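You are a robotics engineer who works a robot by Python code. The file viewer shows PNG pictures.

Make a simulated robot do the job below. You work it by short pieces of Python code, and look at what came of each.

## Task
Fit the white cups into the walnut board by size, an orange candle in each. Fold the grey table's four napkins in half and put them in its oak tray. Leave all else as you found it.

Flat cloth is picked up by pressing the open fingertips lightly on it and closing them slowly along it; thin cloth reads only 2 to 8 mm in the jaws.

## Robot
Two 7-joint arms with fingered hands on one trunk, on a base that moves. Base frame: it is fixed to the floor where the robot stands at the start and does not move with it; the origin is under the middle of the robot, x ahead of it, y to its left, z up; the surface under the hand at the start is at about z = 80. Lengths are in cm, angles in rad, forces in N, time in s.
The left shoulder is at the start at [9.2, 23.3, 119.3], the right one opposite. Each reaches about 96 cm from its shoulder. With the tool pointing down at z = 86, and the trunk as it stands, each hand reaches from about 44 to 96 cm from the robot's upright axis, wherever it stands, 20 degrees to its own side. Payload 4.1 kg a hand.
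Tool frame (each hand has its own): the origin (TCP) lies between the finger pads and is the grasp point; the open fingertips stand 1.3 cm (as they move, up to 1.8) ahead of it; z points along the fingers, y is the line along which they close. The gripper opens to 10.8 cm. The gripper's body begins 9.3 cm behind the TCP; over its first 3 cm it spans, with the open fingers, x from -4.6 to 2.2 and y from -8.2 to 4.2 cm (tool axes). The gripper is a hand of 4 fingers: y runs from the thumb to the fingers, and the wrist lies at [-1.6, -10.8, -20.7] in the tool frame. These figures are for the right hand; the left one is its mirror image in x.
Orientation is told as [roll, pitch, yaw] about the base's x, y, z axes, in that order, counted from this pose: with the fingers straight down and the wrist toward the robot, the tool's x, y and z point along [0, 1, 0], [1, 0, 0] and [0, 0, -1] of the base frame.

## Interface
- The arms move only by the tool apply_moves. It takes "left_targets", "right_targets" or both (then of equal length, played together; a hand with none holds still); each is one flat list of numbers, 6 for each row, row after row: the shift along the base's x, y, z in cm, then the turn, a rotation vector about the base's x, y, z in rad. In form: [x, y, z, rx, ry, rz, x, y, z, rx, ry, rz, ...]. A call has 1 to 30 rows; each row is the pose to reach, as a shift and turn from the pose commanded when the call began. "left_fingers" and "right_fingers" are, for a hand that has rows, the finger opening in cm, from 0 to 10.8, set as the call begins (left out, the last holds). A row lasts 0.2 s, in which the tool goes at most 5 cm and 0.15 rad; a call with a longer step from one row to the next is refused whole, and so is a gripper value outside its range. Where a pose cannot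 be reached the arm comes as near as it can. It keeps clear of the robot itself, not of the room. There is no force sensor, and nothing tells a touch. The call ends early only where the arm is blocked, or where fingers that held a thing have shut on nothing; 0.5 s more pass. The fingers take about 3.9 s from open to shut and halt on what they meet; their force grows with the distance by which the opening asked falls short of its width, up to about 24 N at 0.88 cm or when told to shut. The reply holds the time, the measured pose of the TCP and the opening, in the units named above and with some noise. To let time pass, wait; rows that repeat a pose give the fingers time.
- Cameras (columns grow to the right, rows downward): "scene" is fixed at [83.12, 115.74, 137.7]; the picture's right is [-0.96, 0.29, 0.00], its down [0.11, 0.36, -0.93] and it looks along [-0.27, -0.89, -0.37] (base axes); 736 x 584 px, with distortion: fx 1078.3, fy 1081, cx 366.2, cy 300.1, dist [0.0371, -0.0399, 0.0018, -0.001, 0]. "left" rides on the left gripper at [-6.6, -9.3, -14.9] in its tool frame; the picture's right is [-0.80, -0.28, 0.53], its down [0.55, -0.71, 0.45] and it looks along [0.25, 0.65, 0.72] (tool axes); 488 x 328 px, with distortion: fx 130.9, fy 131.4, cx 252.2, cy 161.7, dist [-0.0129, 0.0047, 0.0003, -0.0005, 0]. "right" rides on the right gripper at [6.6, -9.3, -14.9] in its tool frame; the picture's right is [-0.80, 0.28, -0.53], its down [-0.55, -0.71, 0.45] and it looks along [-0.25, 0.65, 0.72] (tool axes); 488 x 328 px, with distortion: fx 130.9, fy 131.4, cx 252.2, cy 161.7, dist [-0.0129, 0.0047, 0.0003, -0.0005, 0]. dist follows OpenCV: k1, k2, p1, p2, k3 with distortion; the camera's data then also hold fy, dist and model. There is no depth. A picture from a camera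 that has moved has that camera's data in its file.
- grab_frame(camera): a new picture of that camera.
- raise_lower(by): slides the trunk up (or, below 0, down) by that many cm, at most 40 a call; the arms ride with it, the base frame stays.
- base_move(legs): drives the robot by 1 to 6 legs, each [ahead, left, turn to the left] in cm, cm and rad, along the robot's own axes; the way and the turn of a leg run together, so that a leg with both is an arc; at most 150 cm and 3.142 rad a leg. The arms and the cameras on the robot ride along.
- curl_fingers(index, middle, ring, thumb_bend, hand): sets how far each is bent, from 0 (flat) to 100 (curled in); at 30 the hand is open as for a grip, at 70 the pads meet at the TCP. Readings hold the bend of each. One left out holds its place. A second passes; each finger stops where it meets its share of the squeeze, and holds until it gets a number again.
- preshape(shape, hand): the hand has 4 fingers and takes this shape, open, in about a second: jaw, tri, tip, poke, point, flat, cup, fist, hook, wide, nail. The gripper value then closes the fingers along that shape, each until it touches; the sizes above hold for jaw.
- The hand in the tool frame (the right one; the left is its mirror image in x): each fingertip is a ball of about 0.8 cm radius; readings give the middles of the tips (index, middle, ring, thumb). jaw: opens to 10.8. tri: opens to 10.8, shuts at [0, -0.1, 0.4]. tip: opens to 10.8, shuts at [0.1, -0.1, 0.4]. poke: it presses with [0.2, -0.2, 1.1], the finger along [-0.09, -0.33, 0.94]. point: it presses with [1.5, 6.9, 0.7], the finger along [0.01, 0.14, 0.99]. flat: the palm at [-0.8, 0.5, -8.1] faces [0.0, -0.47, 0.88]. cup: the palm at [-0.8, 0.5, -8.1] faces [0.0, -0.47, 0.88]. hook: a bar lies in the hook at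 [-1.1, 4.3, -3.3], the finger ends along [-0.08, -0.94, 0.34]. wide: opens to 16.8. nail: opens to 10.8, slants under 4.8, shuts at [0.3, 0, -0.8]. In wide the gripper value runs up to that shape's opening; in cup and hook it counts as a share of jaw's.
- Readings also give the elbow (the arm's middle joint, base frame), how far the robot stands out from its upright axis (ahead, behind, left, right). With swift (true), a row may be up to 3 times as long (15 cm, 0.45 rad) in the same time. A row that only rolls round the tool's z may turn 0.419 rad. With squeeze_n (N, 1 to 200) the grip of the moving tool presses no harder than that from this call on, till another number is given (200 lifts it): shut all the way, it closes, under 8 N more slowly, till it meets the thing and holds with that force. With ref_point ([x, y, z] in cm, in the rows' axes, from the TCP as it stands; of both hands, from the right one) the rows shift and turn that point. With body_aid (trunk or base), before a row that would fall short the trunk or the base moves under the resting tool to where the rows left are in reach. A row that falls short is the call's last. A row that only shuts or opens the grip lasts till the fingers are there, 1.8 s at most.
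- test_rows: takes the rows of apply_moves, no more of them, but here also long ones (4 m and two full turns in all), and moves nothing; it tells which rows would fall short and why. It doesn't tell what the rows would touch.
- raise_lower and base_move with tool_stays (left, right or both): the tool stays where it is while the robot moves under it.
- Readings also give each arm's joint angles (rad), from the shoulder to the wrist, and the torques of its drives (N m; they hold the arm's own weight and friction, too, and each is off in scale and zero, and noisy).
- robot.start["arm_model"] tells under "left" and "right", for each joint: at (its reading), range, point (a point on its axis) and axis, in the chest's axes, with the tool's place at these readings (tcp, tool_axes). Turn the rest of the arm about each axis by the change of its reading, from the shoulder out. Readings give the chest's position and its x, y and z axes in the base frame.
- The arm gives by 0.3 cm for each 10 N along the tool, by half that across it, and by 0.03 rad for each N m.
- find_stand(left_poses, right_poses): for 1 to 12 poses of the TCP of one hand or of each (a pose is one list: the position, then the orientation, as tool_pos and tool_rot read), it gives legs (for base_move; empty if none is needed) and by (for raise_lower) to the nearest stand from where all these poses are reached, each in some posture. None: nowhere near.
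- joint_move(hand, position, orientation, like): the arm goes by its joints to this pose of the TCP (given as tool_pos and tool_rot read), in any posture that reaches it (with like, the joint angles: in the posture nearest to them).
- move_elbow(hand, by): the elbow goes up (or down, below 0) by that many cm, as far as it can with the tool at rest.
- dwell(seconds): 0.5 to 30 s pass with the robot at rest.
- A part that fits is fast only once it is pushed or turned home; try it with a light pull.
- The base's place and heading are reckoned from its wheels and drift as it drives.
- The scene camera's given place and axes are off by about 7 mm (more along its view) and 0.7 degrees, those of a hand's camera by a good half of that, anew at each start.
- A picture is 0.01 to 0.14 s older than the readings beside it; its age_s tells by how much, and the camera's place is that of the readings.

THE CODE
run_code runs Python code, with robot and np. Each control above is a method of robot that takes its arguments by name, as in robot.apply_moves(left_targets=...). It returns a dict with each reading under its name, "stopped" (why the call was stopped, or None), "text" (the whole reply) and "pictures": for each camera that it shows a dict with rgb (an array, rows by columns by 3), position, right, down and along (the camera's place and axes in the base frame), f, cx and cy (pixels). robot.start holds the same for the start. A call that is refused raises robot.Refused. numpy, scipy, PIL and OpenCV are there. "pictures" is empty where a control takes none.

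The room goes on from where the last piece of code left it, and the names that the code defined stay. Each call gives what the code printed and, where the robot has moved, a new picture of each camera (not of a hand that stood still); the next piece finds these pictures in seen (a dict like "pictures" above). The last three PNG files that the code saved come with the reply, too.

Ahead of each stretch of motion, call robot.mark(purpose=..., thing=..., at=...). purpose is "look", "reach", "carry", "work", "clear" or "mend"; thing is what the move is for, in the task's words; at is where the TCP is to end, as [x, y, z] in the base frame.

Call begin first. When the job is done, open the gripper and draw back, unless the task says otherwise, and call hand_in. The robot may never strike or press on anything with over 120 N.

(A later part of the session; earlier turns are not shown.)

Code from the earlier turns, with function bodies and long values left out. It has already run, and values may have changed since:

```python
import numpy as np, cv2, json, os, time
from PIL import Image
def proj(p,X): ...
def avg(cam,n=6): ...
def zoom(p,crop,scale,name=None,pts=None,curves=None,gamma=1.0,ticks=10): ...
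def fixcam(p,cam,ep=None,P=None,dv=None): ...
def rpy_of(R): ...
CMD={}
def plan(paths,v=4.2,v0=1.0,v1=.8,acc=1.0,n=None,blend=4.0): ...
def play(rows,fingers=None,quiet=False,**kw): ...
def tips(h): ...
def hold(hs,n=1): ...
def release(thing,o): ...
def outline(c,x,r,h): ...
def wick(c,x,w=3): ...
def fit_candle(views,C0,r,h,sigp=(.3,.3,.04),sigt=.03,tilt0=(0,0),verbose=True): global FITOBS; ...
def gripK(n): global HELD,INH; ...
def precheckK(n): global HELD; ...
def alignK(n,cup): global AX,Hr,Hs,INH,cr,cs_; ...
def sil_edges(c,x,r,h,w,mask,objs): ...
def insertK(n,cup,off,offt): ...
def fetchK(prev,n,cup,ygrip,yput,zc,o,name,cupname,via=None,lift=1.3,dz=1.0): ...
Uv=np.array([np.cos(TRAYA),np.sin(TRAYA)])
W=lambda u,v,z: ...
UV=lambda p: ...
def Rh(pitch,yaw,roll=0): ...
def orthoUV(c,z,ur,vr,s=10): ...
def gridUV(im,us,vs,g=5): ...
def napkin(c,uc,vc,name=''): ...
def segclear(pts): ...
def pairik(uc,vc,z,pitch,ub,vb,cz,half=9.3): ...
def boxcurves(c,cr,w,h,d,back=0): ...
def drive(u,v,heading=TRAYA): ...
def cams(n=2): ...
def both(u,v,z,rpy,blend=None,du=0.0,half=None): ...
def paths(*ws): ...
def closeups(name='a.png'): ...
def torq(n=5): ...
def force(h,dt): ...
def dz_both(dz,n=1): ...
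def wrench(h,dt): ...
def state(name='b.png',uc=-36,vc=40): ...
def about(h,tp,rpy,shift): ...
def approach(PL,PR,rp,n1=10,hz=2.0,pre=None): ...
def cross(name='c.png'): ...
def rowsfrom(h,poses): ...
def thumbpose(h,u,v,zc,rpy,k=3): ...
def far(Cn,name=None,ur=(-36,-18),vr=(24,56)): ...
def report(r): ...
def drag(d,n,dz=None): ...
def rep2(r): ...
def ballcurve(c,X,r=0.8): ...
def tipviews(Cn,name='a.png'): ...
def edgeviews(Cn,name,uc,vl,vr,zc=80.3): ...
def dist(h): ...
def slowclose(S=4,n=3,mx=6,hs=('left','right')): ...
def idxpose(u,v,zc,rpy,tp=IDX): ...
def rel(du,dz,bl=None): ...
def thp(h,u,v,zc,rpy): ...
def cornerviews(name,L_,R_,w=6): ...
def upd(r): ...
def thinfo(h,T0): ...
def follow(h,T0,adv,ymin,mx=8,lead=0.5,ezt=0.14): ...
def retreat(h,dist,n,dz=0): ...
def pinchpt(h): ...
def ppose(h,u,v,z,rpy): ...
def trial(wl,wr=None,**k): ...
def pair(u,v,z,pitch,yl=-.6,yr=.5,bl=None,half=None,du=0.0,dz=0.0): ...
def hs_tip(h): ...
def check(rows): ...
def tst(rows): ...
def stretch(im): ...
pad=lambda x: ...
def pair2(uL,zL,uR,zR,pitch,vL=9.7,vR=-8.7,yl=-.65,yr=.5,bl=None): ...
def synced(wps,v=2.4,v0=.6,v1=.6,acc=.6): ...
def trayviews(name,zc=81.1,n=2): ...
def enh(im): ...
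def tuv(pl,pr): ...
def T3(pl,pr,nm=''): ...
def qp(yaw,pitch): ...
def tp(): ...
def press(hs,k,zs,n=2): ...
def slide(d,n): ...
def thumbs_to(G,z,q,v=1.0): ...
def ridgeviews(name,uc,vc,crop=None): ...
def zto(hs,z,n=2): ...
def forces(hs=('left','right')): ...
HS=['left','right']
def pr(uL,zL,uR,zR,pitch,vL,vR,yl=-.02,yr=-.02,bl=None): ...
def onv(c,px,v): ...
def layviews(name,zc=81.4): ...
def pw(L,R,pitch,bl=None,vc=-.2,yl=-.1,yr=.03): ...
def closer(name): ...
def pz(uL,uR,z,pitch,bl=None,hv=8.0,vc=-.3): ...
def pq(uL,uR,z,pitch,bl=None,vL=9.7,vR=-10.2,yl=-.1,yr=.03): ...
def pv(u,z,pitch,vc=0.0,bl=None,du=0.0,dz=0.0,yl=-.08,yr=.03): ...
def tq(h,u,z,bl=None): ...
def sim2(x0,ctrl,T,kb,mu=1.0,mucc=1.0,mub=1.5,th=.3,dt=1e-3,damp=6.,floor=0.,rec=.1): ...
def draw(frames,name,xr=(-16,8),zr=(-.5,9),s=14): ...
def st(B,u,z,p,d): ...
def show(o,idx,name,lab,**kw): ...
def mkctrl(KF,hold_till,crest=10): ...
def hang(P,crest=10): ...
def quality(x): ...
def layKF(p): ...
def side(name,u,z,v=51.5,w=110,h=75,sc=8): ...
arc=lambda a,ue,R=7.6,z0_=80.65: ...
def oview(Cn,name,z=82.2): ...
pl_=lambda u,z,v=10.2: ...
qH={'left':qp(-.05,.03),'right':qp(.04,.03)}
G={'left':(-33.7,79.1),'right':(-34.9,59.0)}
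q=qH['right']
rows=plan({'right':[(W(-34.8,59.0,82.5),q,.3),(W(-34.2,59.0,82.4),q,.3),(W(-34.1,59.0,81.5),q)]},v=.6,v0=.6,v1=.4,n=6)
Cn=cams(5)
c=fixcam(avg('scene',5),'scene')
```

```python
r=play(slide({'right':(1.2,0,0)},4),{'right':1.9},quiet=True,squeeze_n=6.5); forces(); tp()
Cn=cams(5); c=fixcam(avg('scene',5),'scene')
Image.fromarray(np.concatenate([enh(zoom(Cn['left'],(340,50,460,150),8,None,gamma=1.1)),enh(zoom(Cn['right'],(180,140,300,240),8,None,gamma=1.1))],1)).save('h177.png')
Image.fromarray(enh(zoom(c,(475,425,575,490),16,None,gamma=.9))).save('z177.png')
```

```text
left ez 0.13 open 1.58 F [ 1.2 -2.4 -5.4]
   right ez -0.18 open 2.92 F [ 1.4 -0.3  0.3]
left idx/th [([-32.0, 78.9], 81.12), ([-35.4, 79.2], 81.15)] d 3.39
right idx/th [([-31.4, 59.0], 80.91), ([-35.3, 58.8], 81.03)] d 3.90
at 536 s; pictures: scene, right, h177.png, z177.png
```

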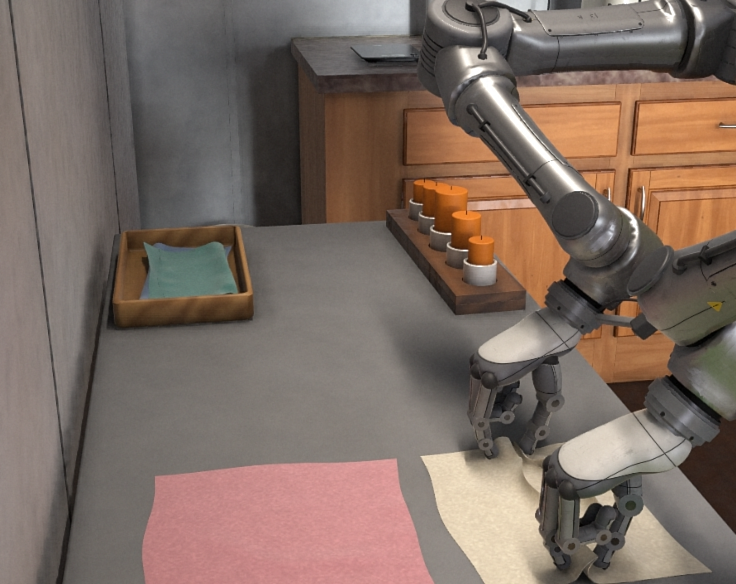

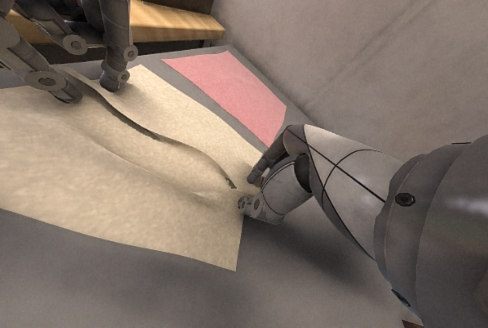

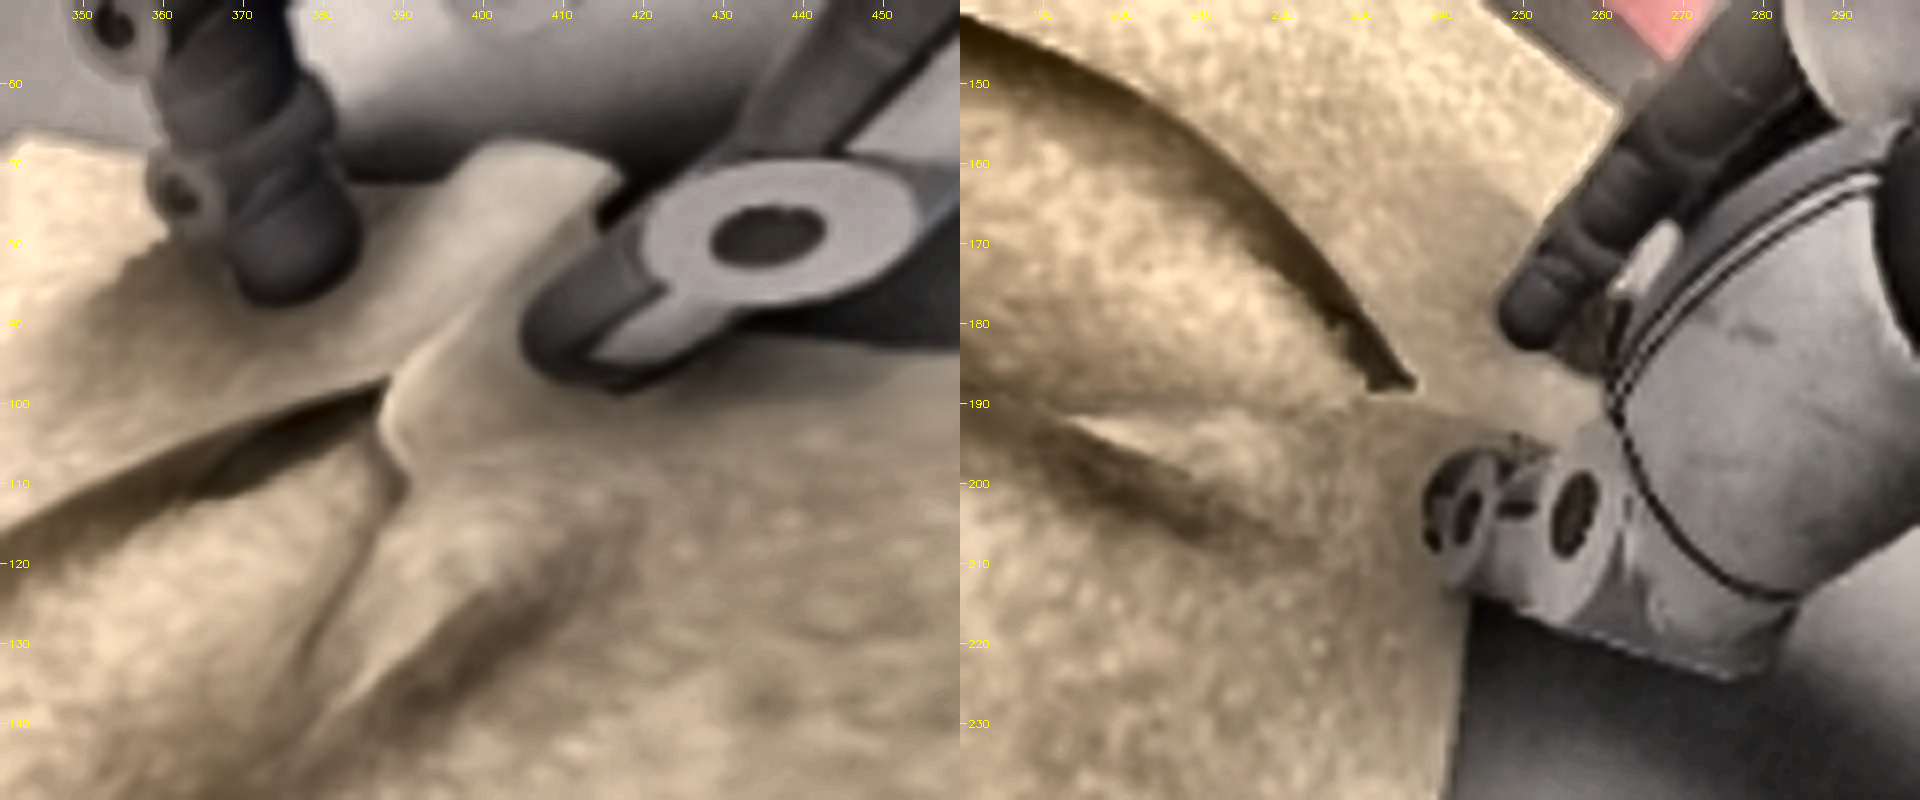

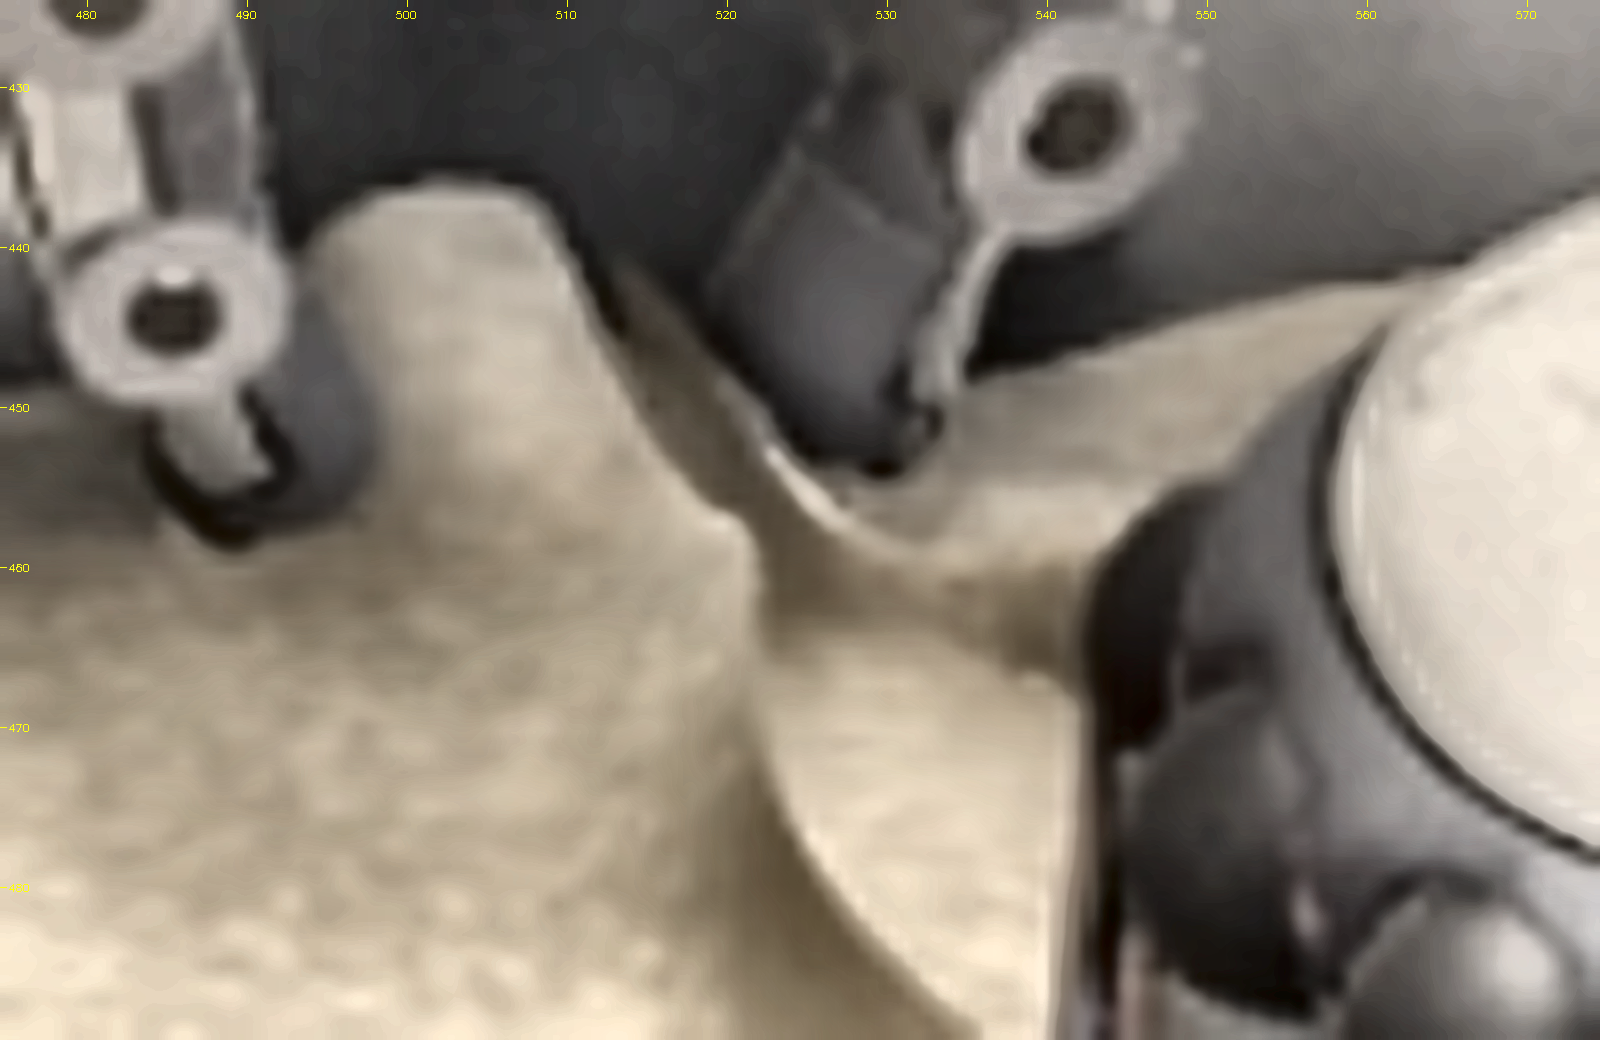

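```python
robot.mark(purpose='reach',thing='cream napkin',at=[float(x) for x in CMD['left'][0].round(1)])
r=play(slide({'left':(.2,0,-.15),'right':(.4,0,.05)},4),{'left':0,'right':0},quiet=True,squeeze_n=6.5); forces(); tp()
r=play(hold(HS,2),quiet=True); forces(); tp()
Cn=ridgeviews('178',-35,69); tipviews(Cn,'t178.png')
```

```text
err right [-0.36 -0.03 -0.09] [-0.001  0.     0.005]
   left ez 0.26 open 0.0 F [-1.1 -3.8  0.4]
   right ez -0.09 open 0.28 F [-1.3 -0.6  3.6]
left idx/th [([-33.0, 78.9], 81.08), ([-34.5, 79.0], 81.1)] d 1.52
right idx/th [([-32.4, 59.1], 80.98), ([-34.5, 58.8], 80.95)] d 2.16
   err right [-0.44 -0.01 -0.04] [-0.001  0.     0.005]
   left ez 0.27 open 0.0 F [-1.4 -3.1  2. ]
   right ez -0.04 open 0.0 F [-3.2 -0.5  5.6]
left idx/th [([-32.9, 79.0], 81.07), ([-34.5, 79.1], 81.1)] d 1.63
right idx/th [([-32.7, 59.2], 81.06), ([-34.5, 58.8], 81.01)] d 1.87
at 539 s; pictures: scene, right, left, o178.png, s178.png, t178.png
```

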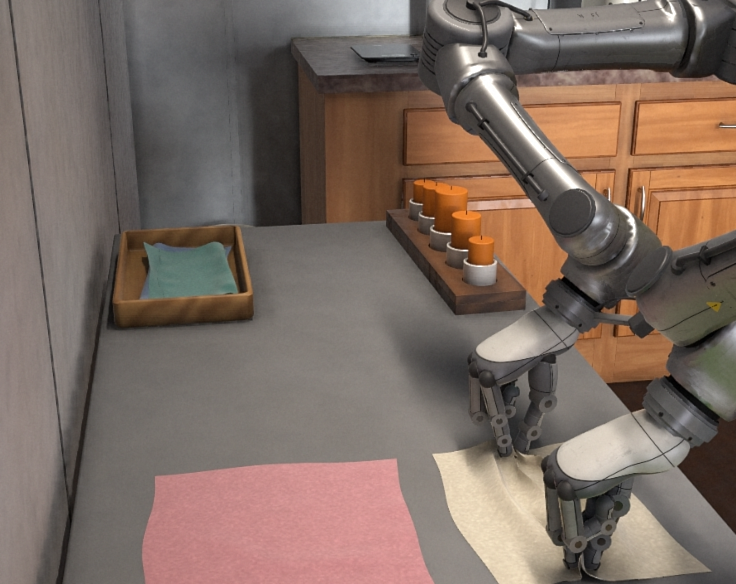

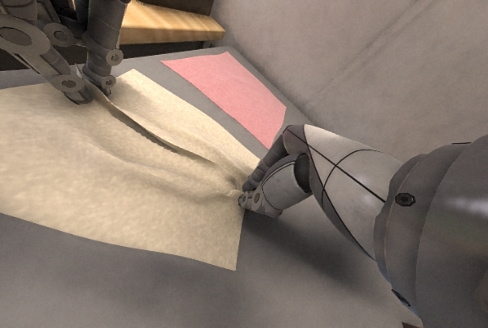

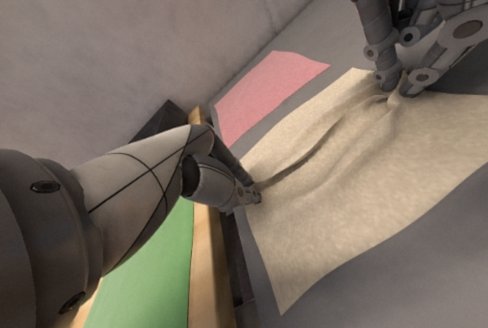

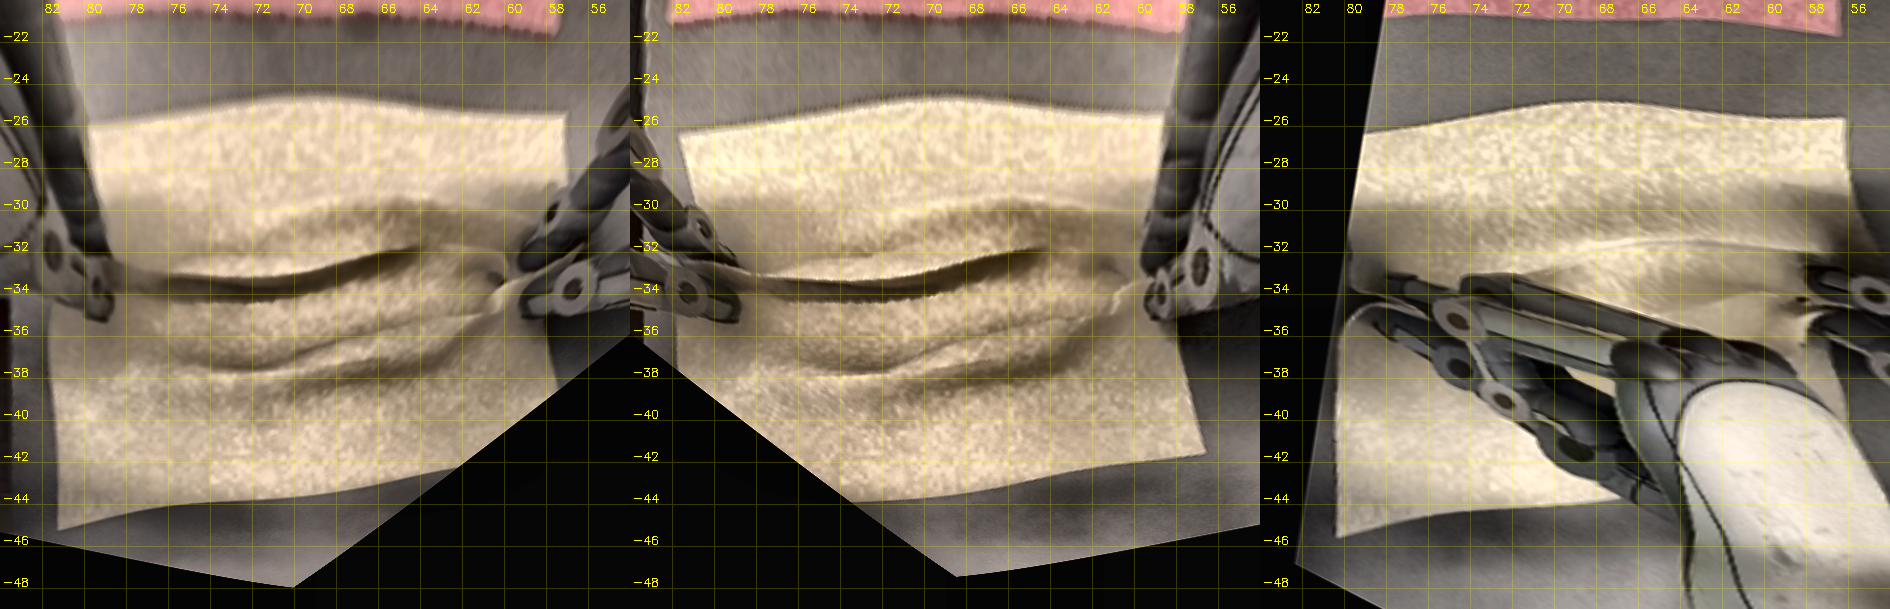

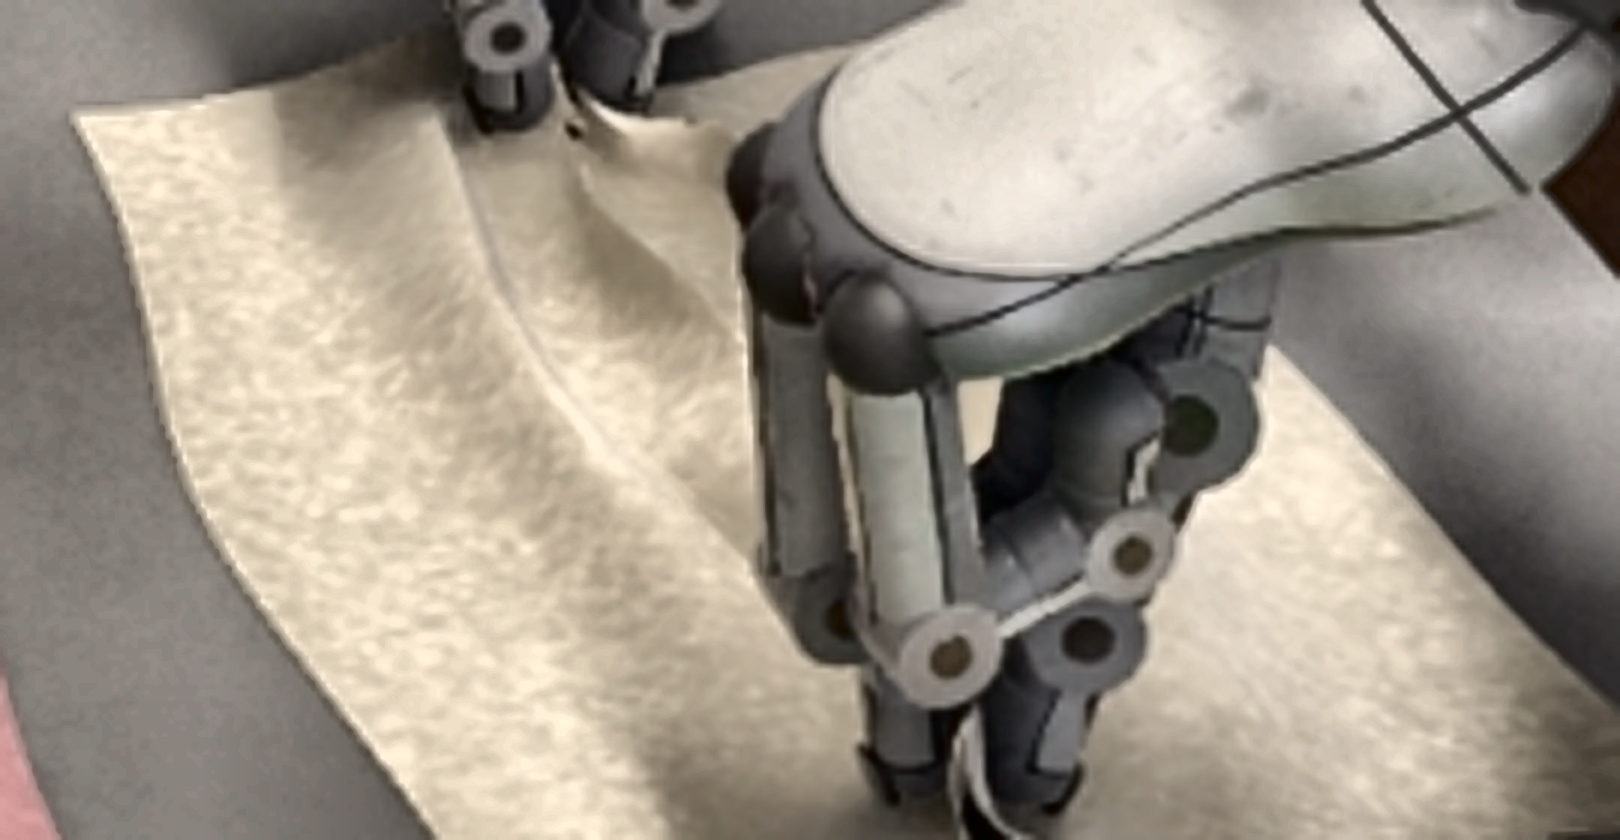

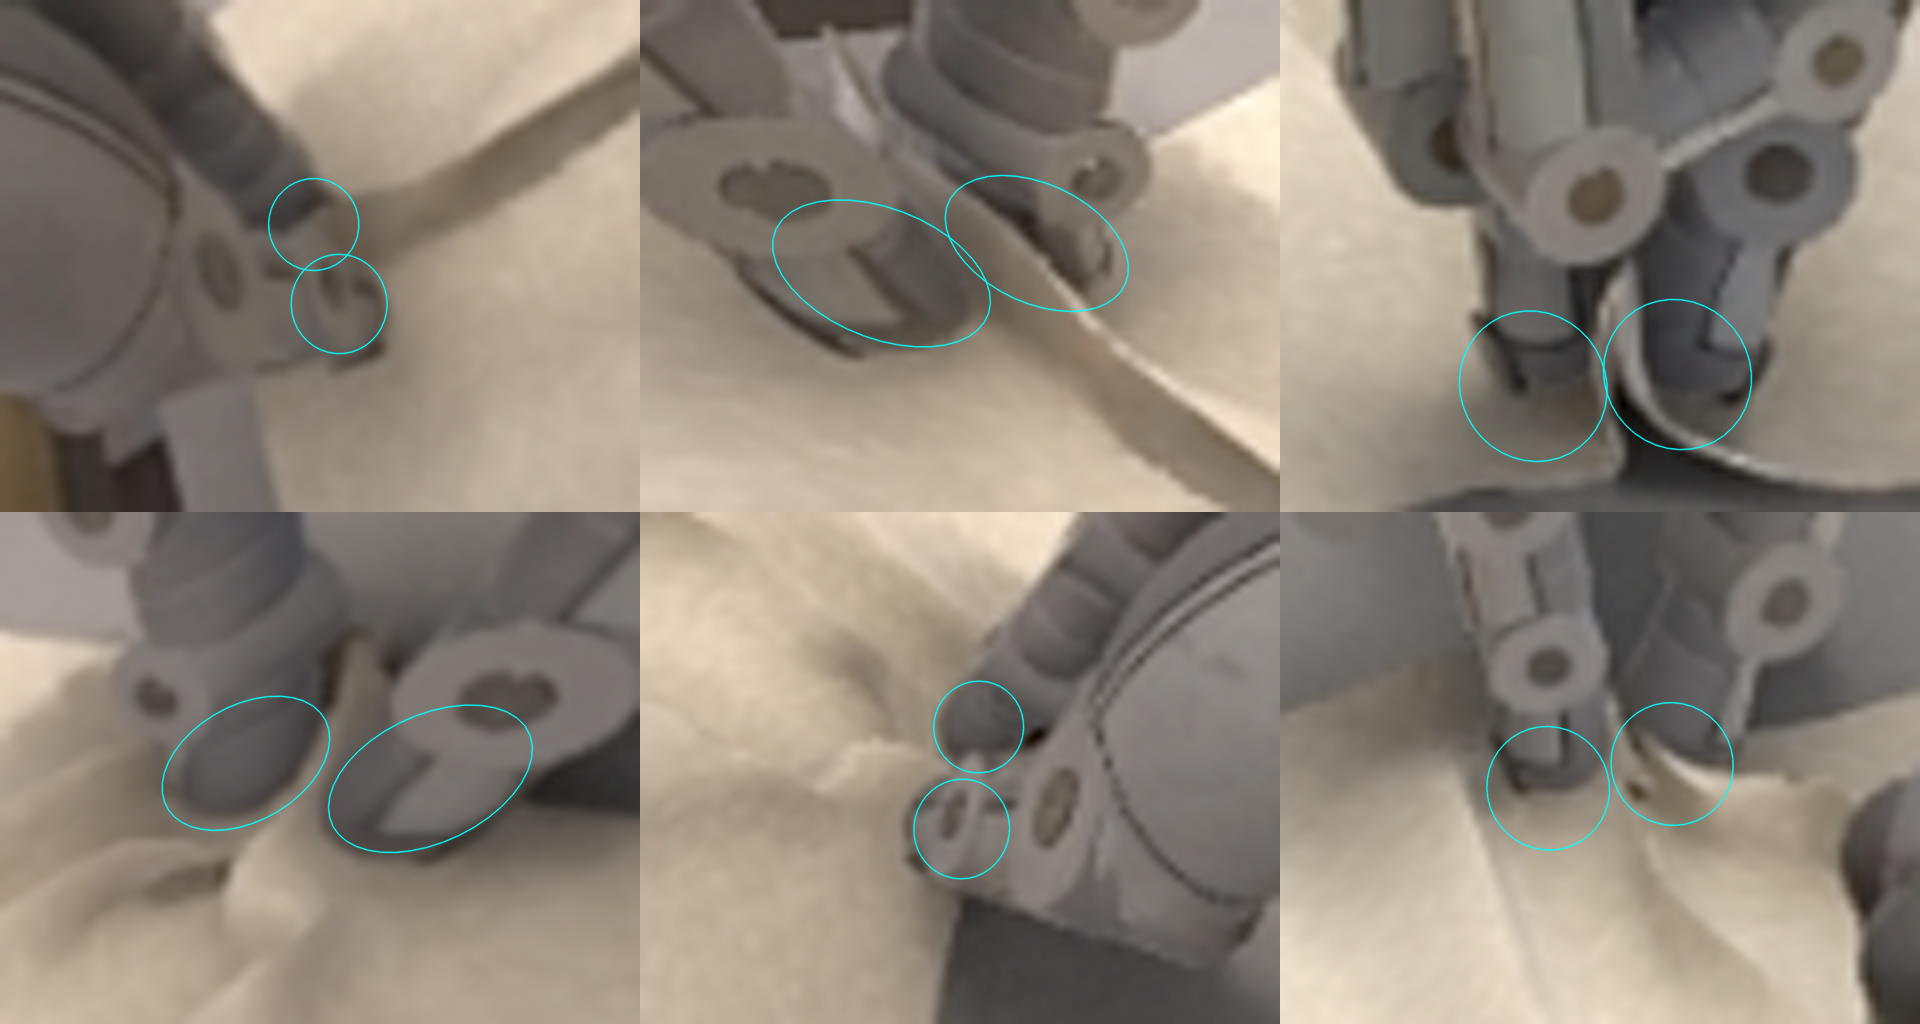

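```python
PP={h:pinchpt(h) for h in HS}
pc={h:UV(tips(h)[[0,3]].mean(0)[:2]) for h in HS}; SEP=float(pc['left'][1]-pc['right'][1]); vc=float((pc['left'][1]+pc['right'][1])/2); print(pc,SEP,vc)
wps=[pw((pc['left'][0],86),(pc['right'][0],86),0.02,bl=2,vc=vc,yl=-.05,yr=.04),pw((-32.5,95.5),(-32.5,95.5),0.02,bl=3,vc=vc,yl=-.05,yr=.04),pw((-22,99),(-22,99),0.04,vc=58,yl=-.05,yr=.03)]
rows=synced(wps,v=2.8,v0=.5,v1=.8)
if tst(rows):
    check(rows)
    robot.mark(purpose='work',thing='cream napkin',at=[float(x) for x in wps[-1]['left'][0].round(1)])
    r=play(rows,{'left':0,'right':0},quiet=True,squeeze_n=10); tp(); c=side('s179.png',-22,92,v=62,w=90,h=110,sc=5)
    Cn=cams(4)
    Image.fromarray(np.concatenate([enh(zoom(Cn['left'],(240,50,440,230),5,None,gamma=1)),enh(zoom(Cn['right'],(60,50,260,230),5,None,gamma=1))],1)).save('h179.png')
```

```text
{'left': array([-33.72781492,  79.00937669]), 'right': array([-33.61065609,  58.98152288])} 20.02785380797539 68.99544978300466
14 every row is in reach
{'left': 'umax -17.3 rim 54.7 cand 45.6', 'right': 'umax -16.8 rim 35.5 cand 31.3'} cams 7.7
left idx/th [([-21.3, 67.8], 99.14), ([-22.9, 68.0], 99.12)] d 1.59
right idx/th [([-21.4, 48.1], 98.78), ([-23.0, 47.9], 98.77)] d 1.66
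at 543 s; pictures: scene, right, left, s179.png, h179.png
```

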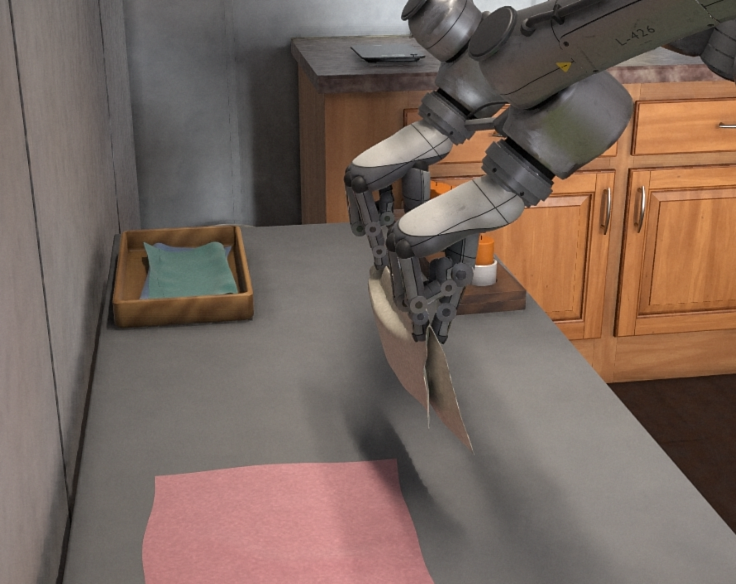

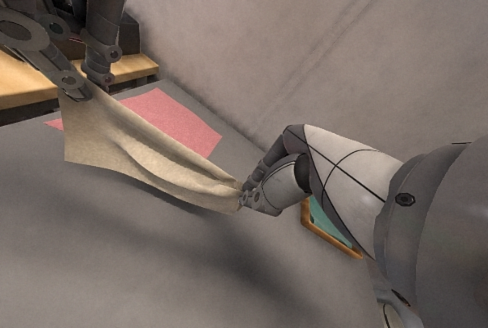

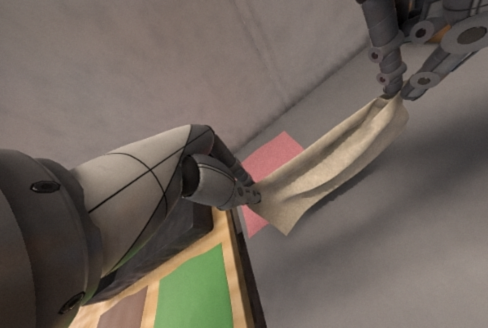

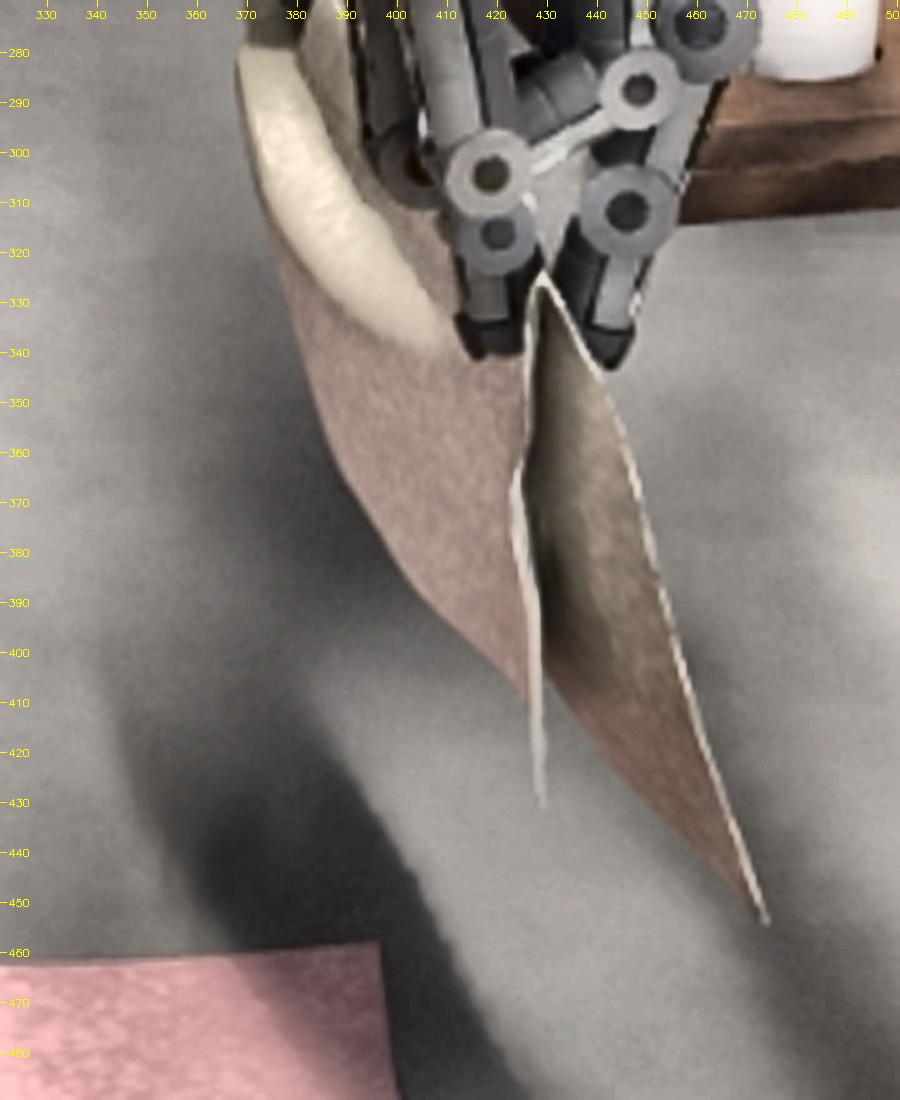

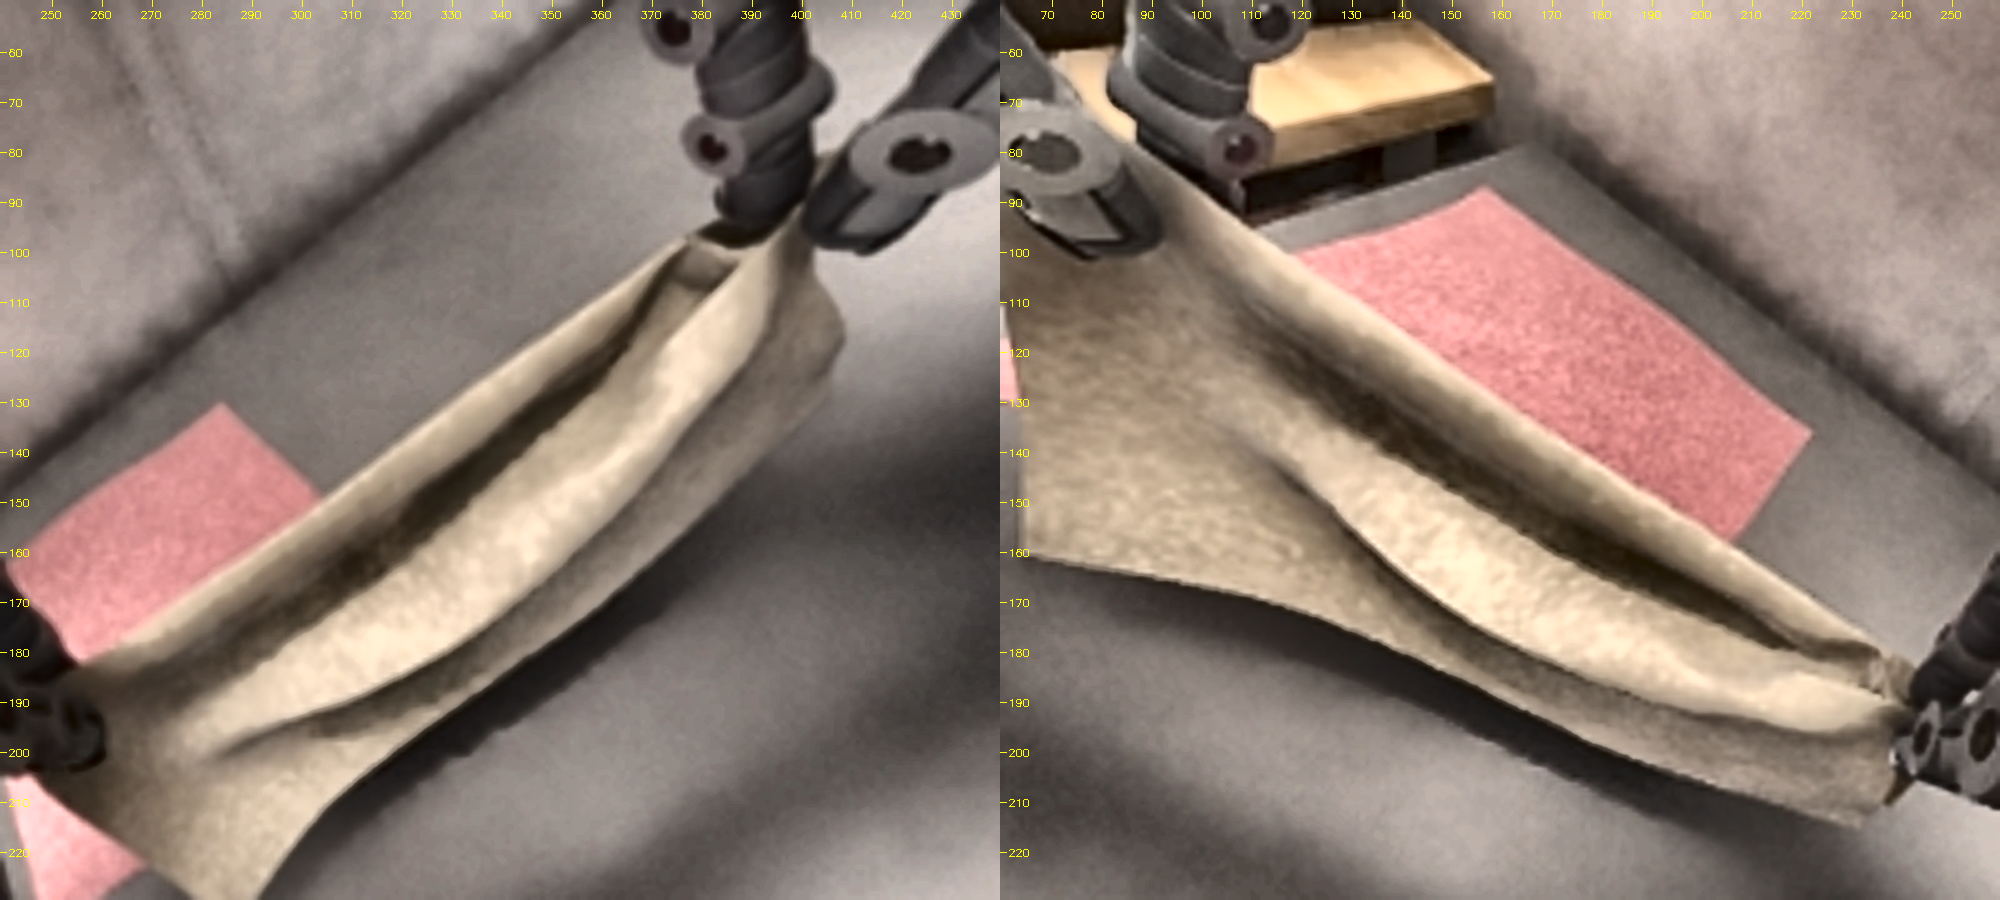

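```python
for nm,px,v in (('crest',(429,325),70.0),('far L',(429,430),70.3),('near L',(474,454),70.3)): print(nm,onv(c,px,v))
c=fixcam(avg('scene',8),'scene'); Cn=cams(6)
pts=[proj(c,W(-22.2,v,z)) for v in (45.7,) for z in (99,97,95,93,91,89,87)]
Image.fromarray(enh(zoom(c,(345,245,445,395),8,None,gamma=1,pts=np.array(pts)))).save('z180.png')
pts=[proj(Cn['left'],W(-22.2,45.7,z)) for z in (99,97,95,93,91,89,87)]; pts2=[proj(Cn['right'],W(-22.2,45.7,z)) for z in (99,97,95,93,91,89,87)]
Image.fromarray(np.concatenate([enh(zoom(Cn['left'],(340,60,440,170),9,None,gamma=1,pts=np.array(pts))),enh(zoom(Cn['right'],(185,140,285,250),9,None,gamma=1,pts=np.array(pts2)))],1)).save('h180.png')
```

```text
crest [-21.71  70.   101.27]
far L [-21.89  70.3   91.06]
near L [-26.21  70.3   88.18]
at 543 s; pictures: z180.png, h180.png
```

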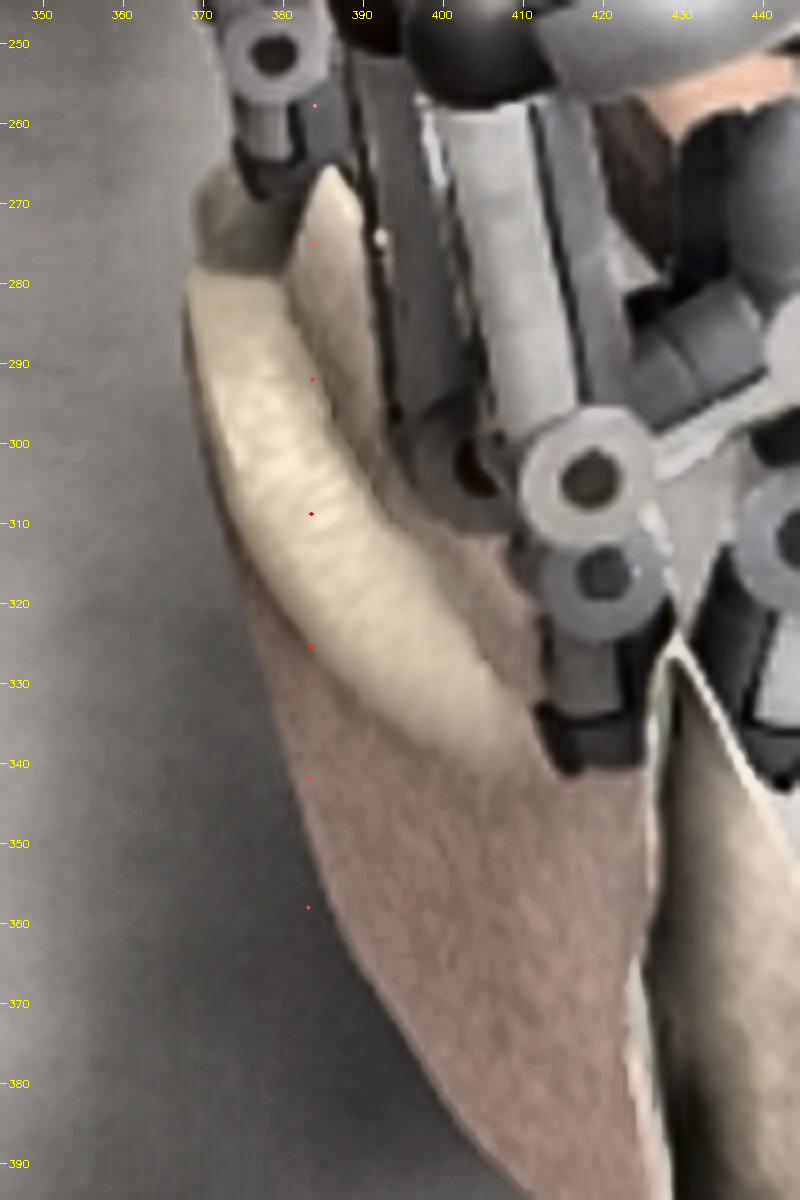

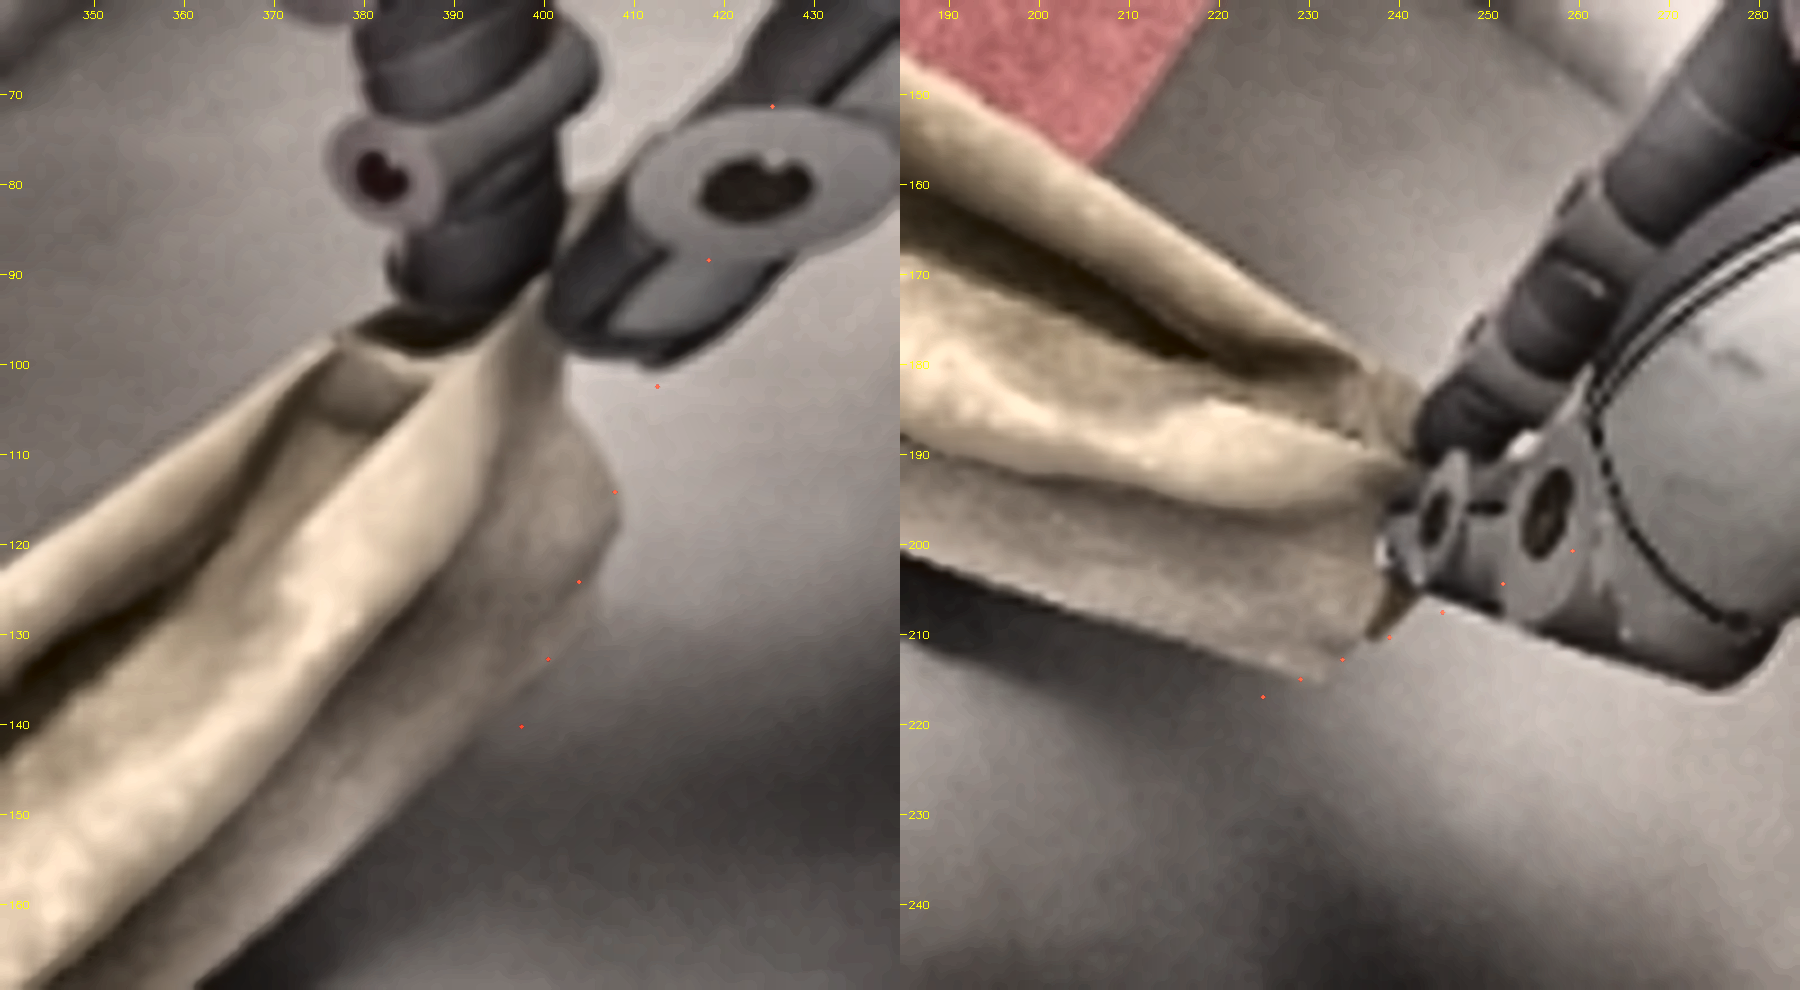

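```python
PP={h:pinchpt(h) for h in HS}; SEP=20.3
kw_=dict(vc=41,yl=-.05,yr=.03)
wps=[pw((-12.5,96.5),(-12.5,96.5),0.04,bl=3,vc=42.5,yl=-.05,yr=.03),pw((-12,93),(-12,93),0.03,bl=1.5,**kw_),pw((-15.5,90.6),(-15.5,90.6),0.02,bl=1.5,**kw_),pw((-22,89.5),(-22,89.2),0.0,**kw_)]
rows=synced(wps,v=2.8,v0=.7,v1=.5,acc=.5)
if tst(rows):
    check(rows)
    robot.mark(purpose='work',thing='cream napkin',at=[float(x) for x in wps[-1]['left'][0].round(1)])
    r=play(rows,quiet=True); tp(); c=side('s181.png',-20,86,v=50)
    Cn=cams(4)
    Image.fromarray(np.concatenate([enh(zoom(Cn['left'],(240,50,440,230),5,None,gamma=1)),enh(zoom(Cn['right'],(60,50,260,230),5,None,gamma=1))],1)).save('h181.png')
```

```text
16 every row is in reach
{'left': 'umax -7.6 rim 35.4 cand 26.8', 'right': 'umax -7.2 rim 15.8 cand 14.6'} cams 7.7
   err right [-0.3   0.09 -0.25] [ 0.004 -0.     0.001]
left idx/th [([-21.3, 51.0], 89.58), ([-22.9, 51.3], 89.62)] d 1.59
right idx/th [([-21.5, 31.0], 88.92), ([-23.1, 30.8], 88.98)] d 1.66
at 548 s; pictures: scene, right, left, s181.png, h181.png
```

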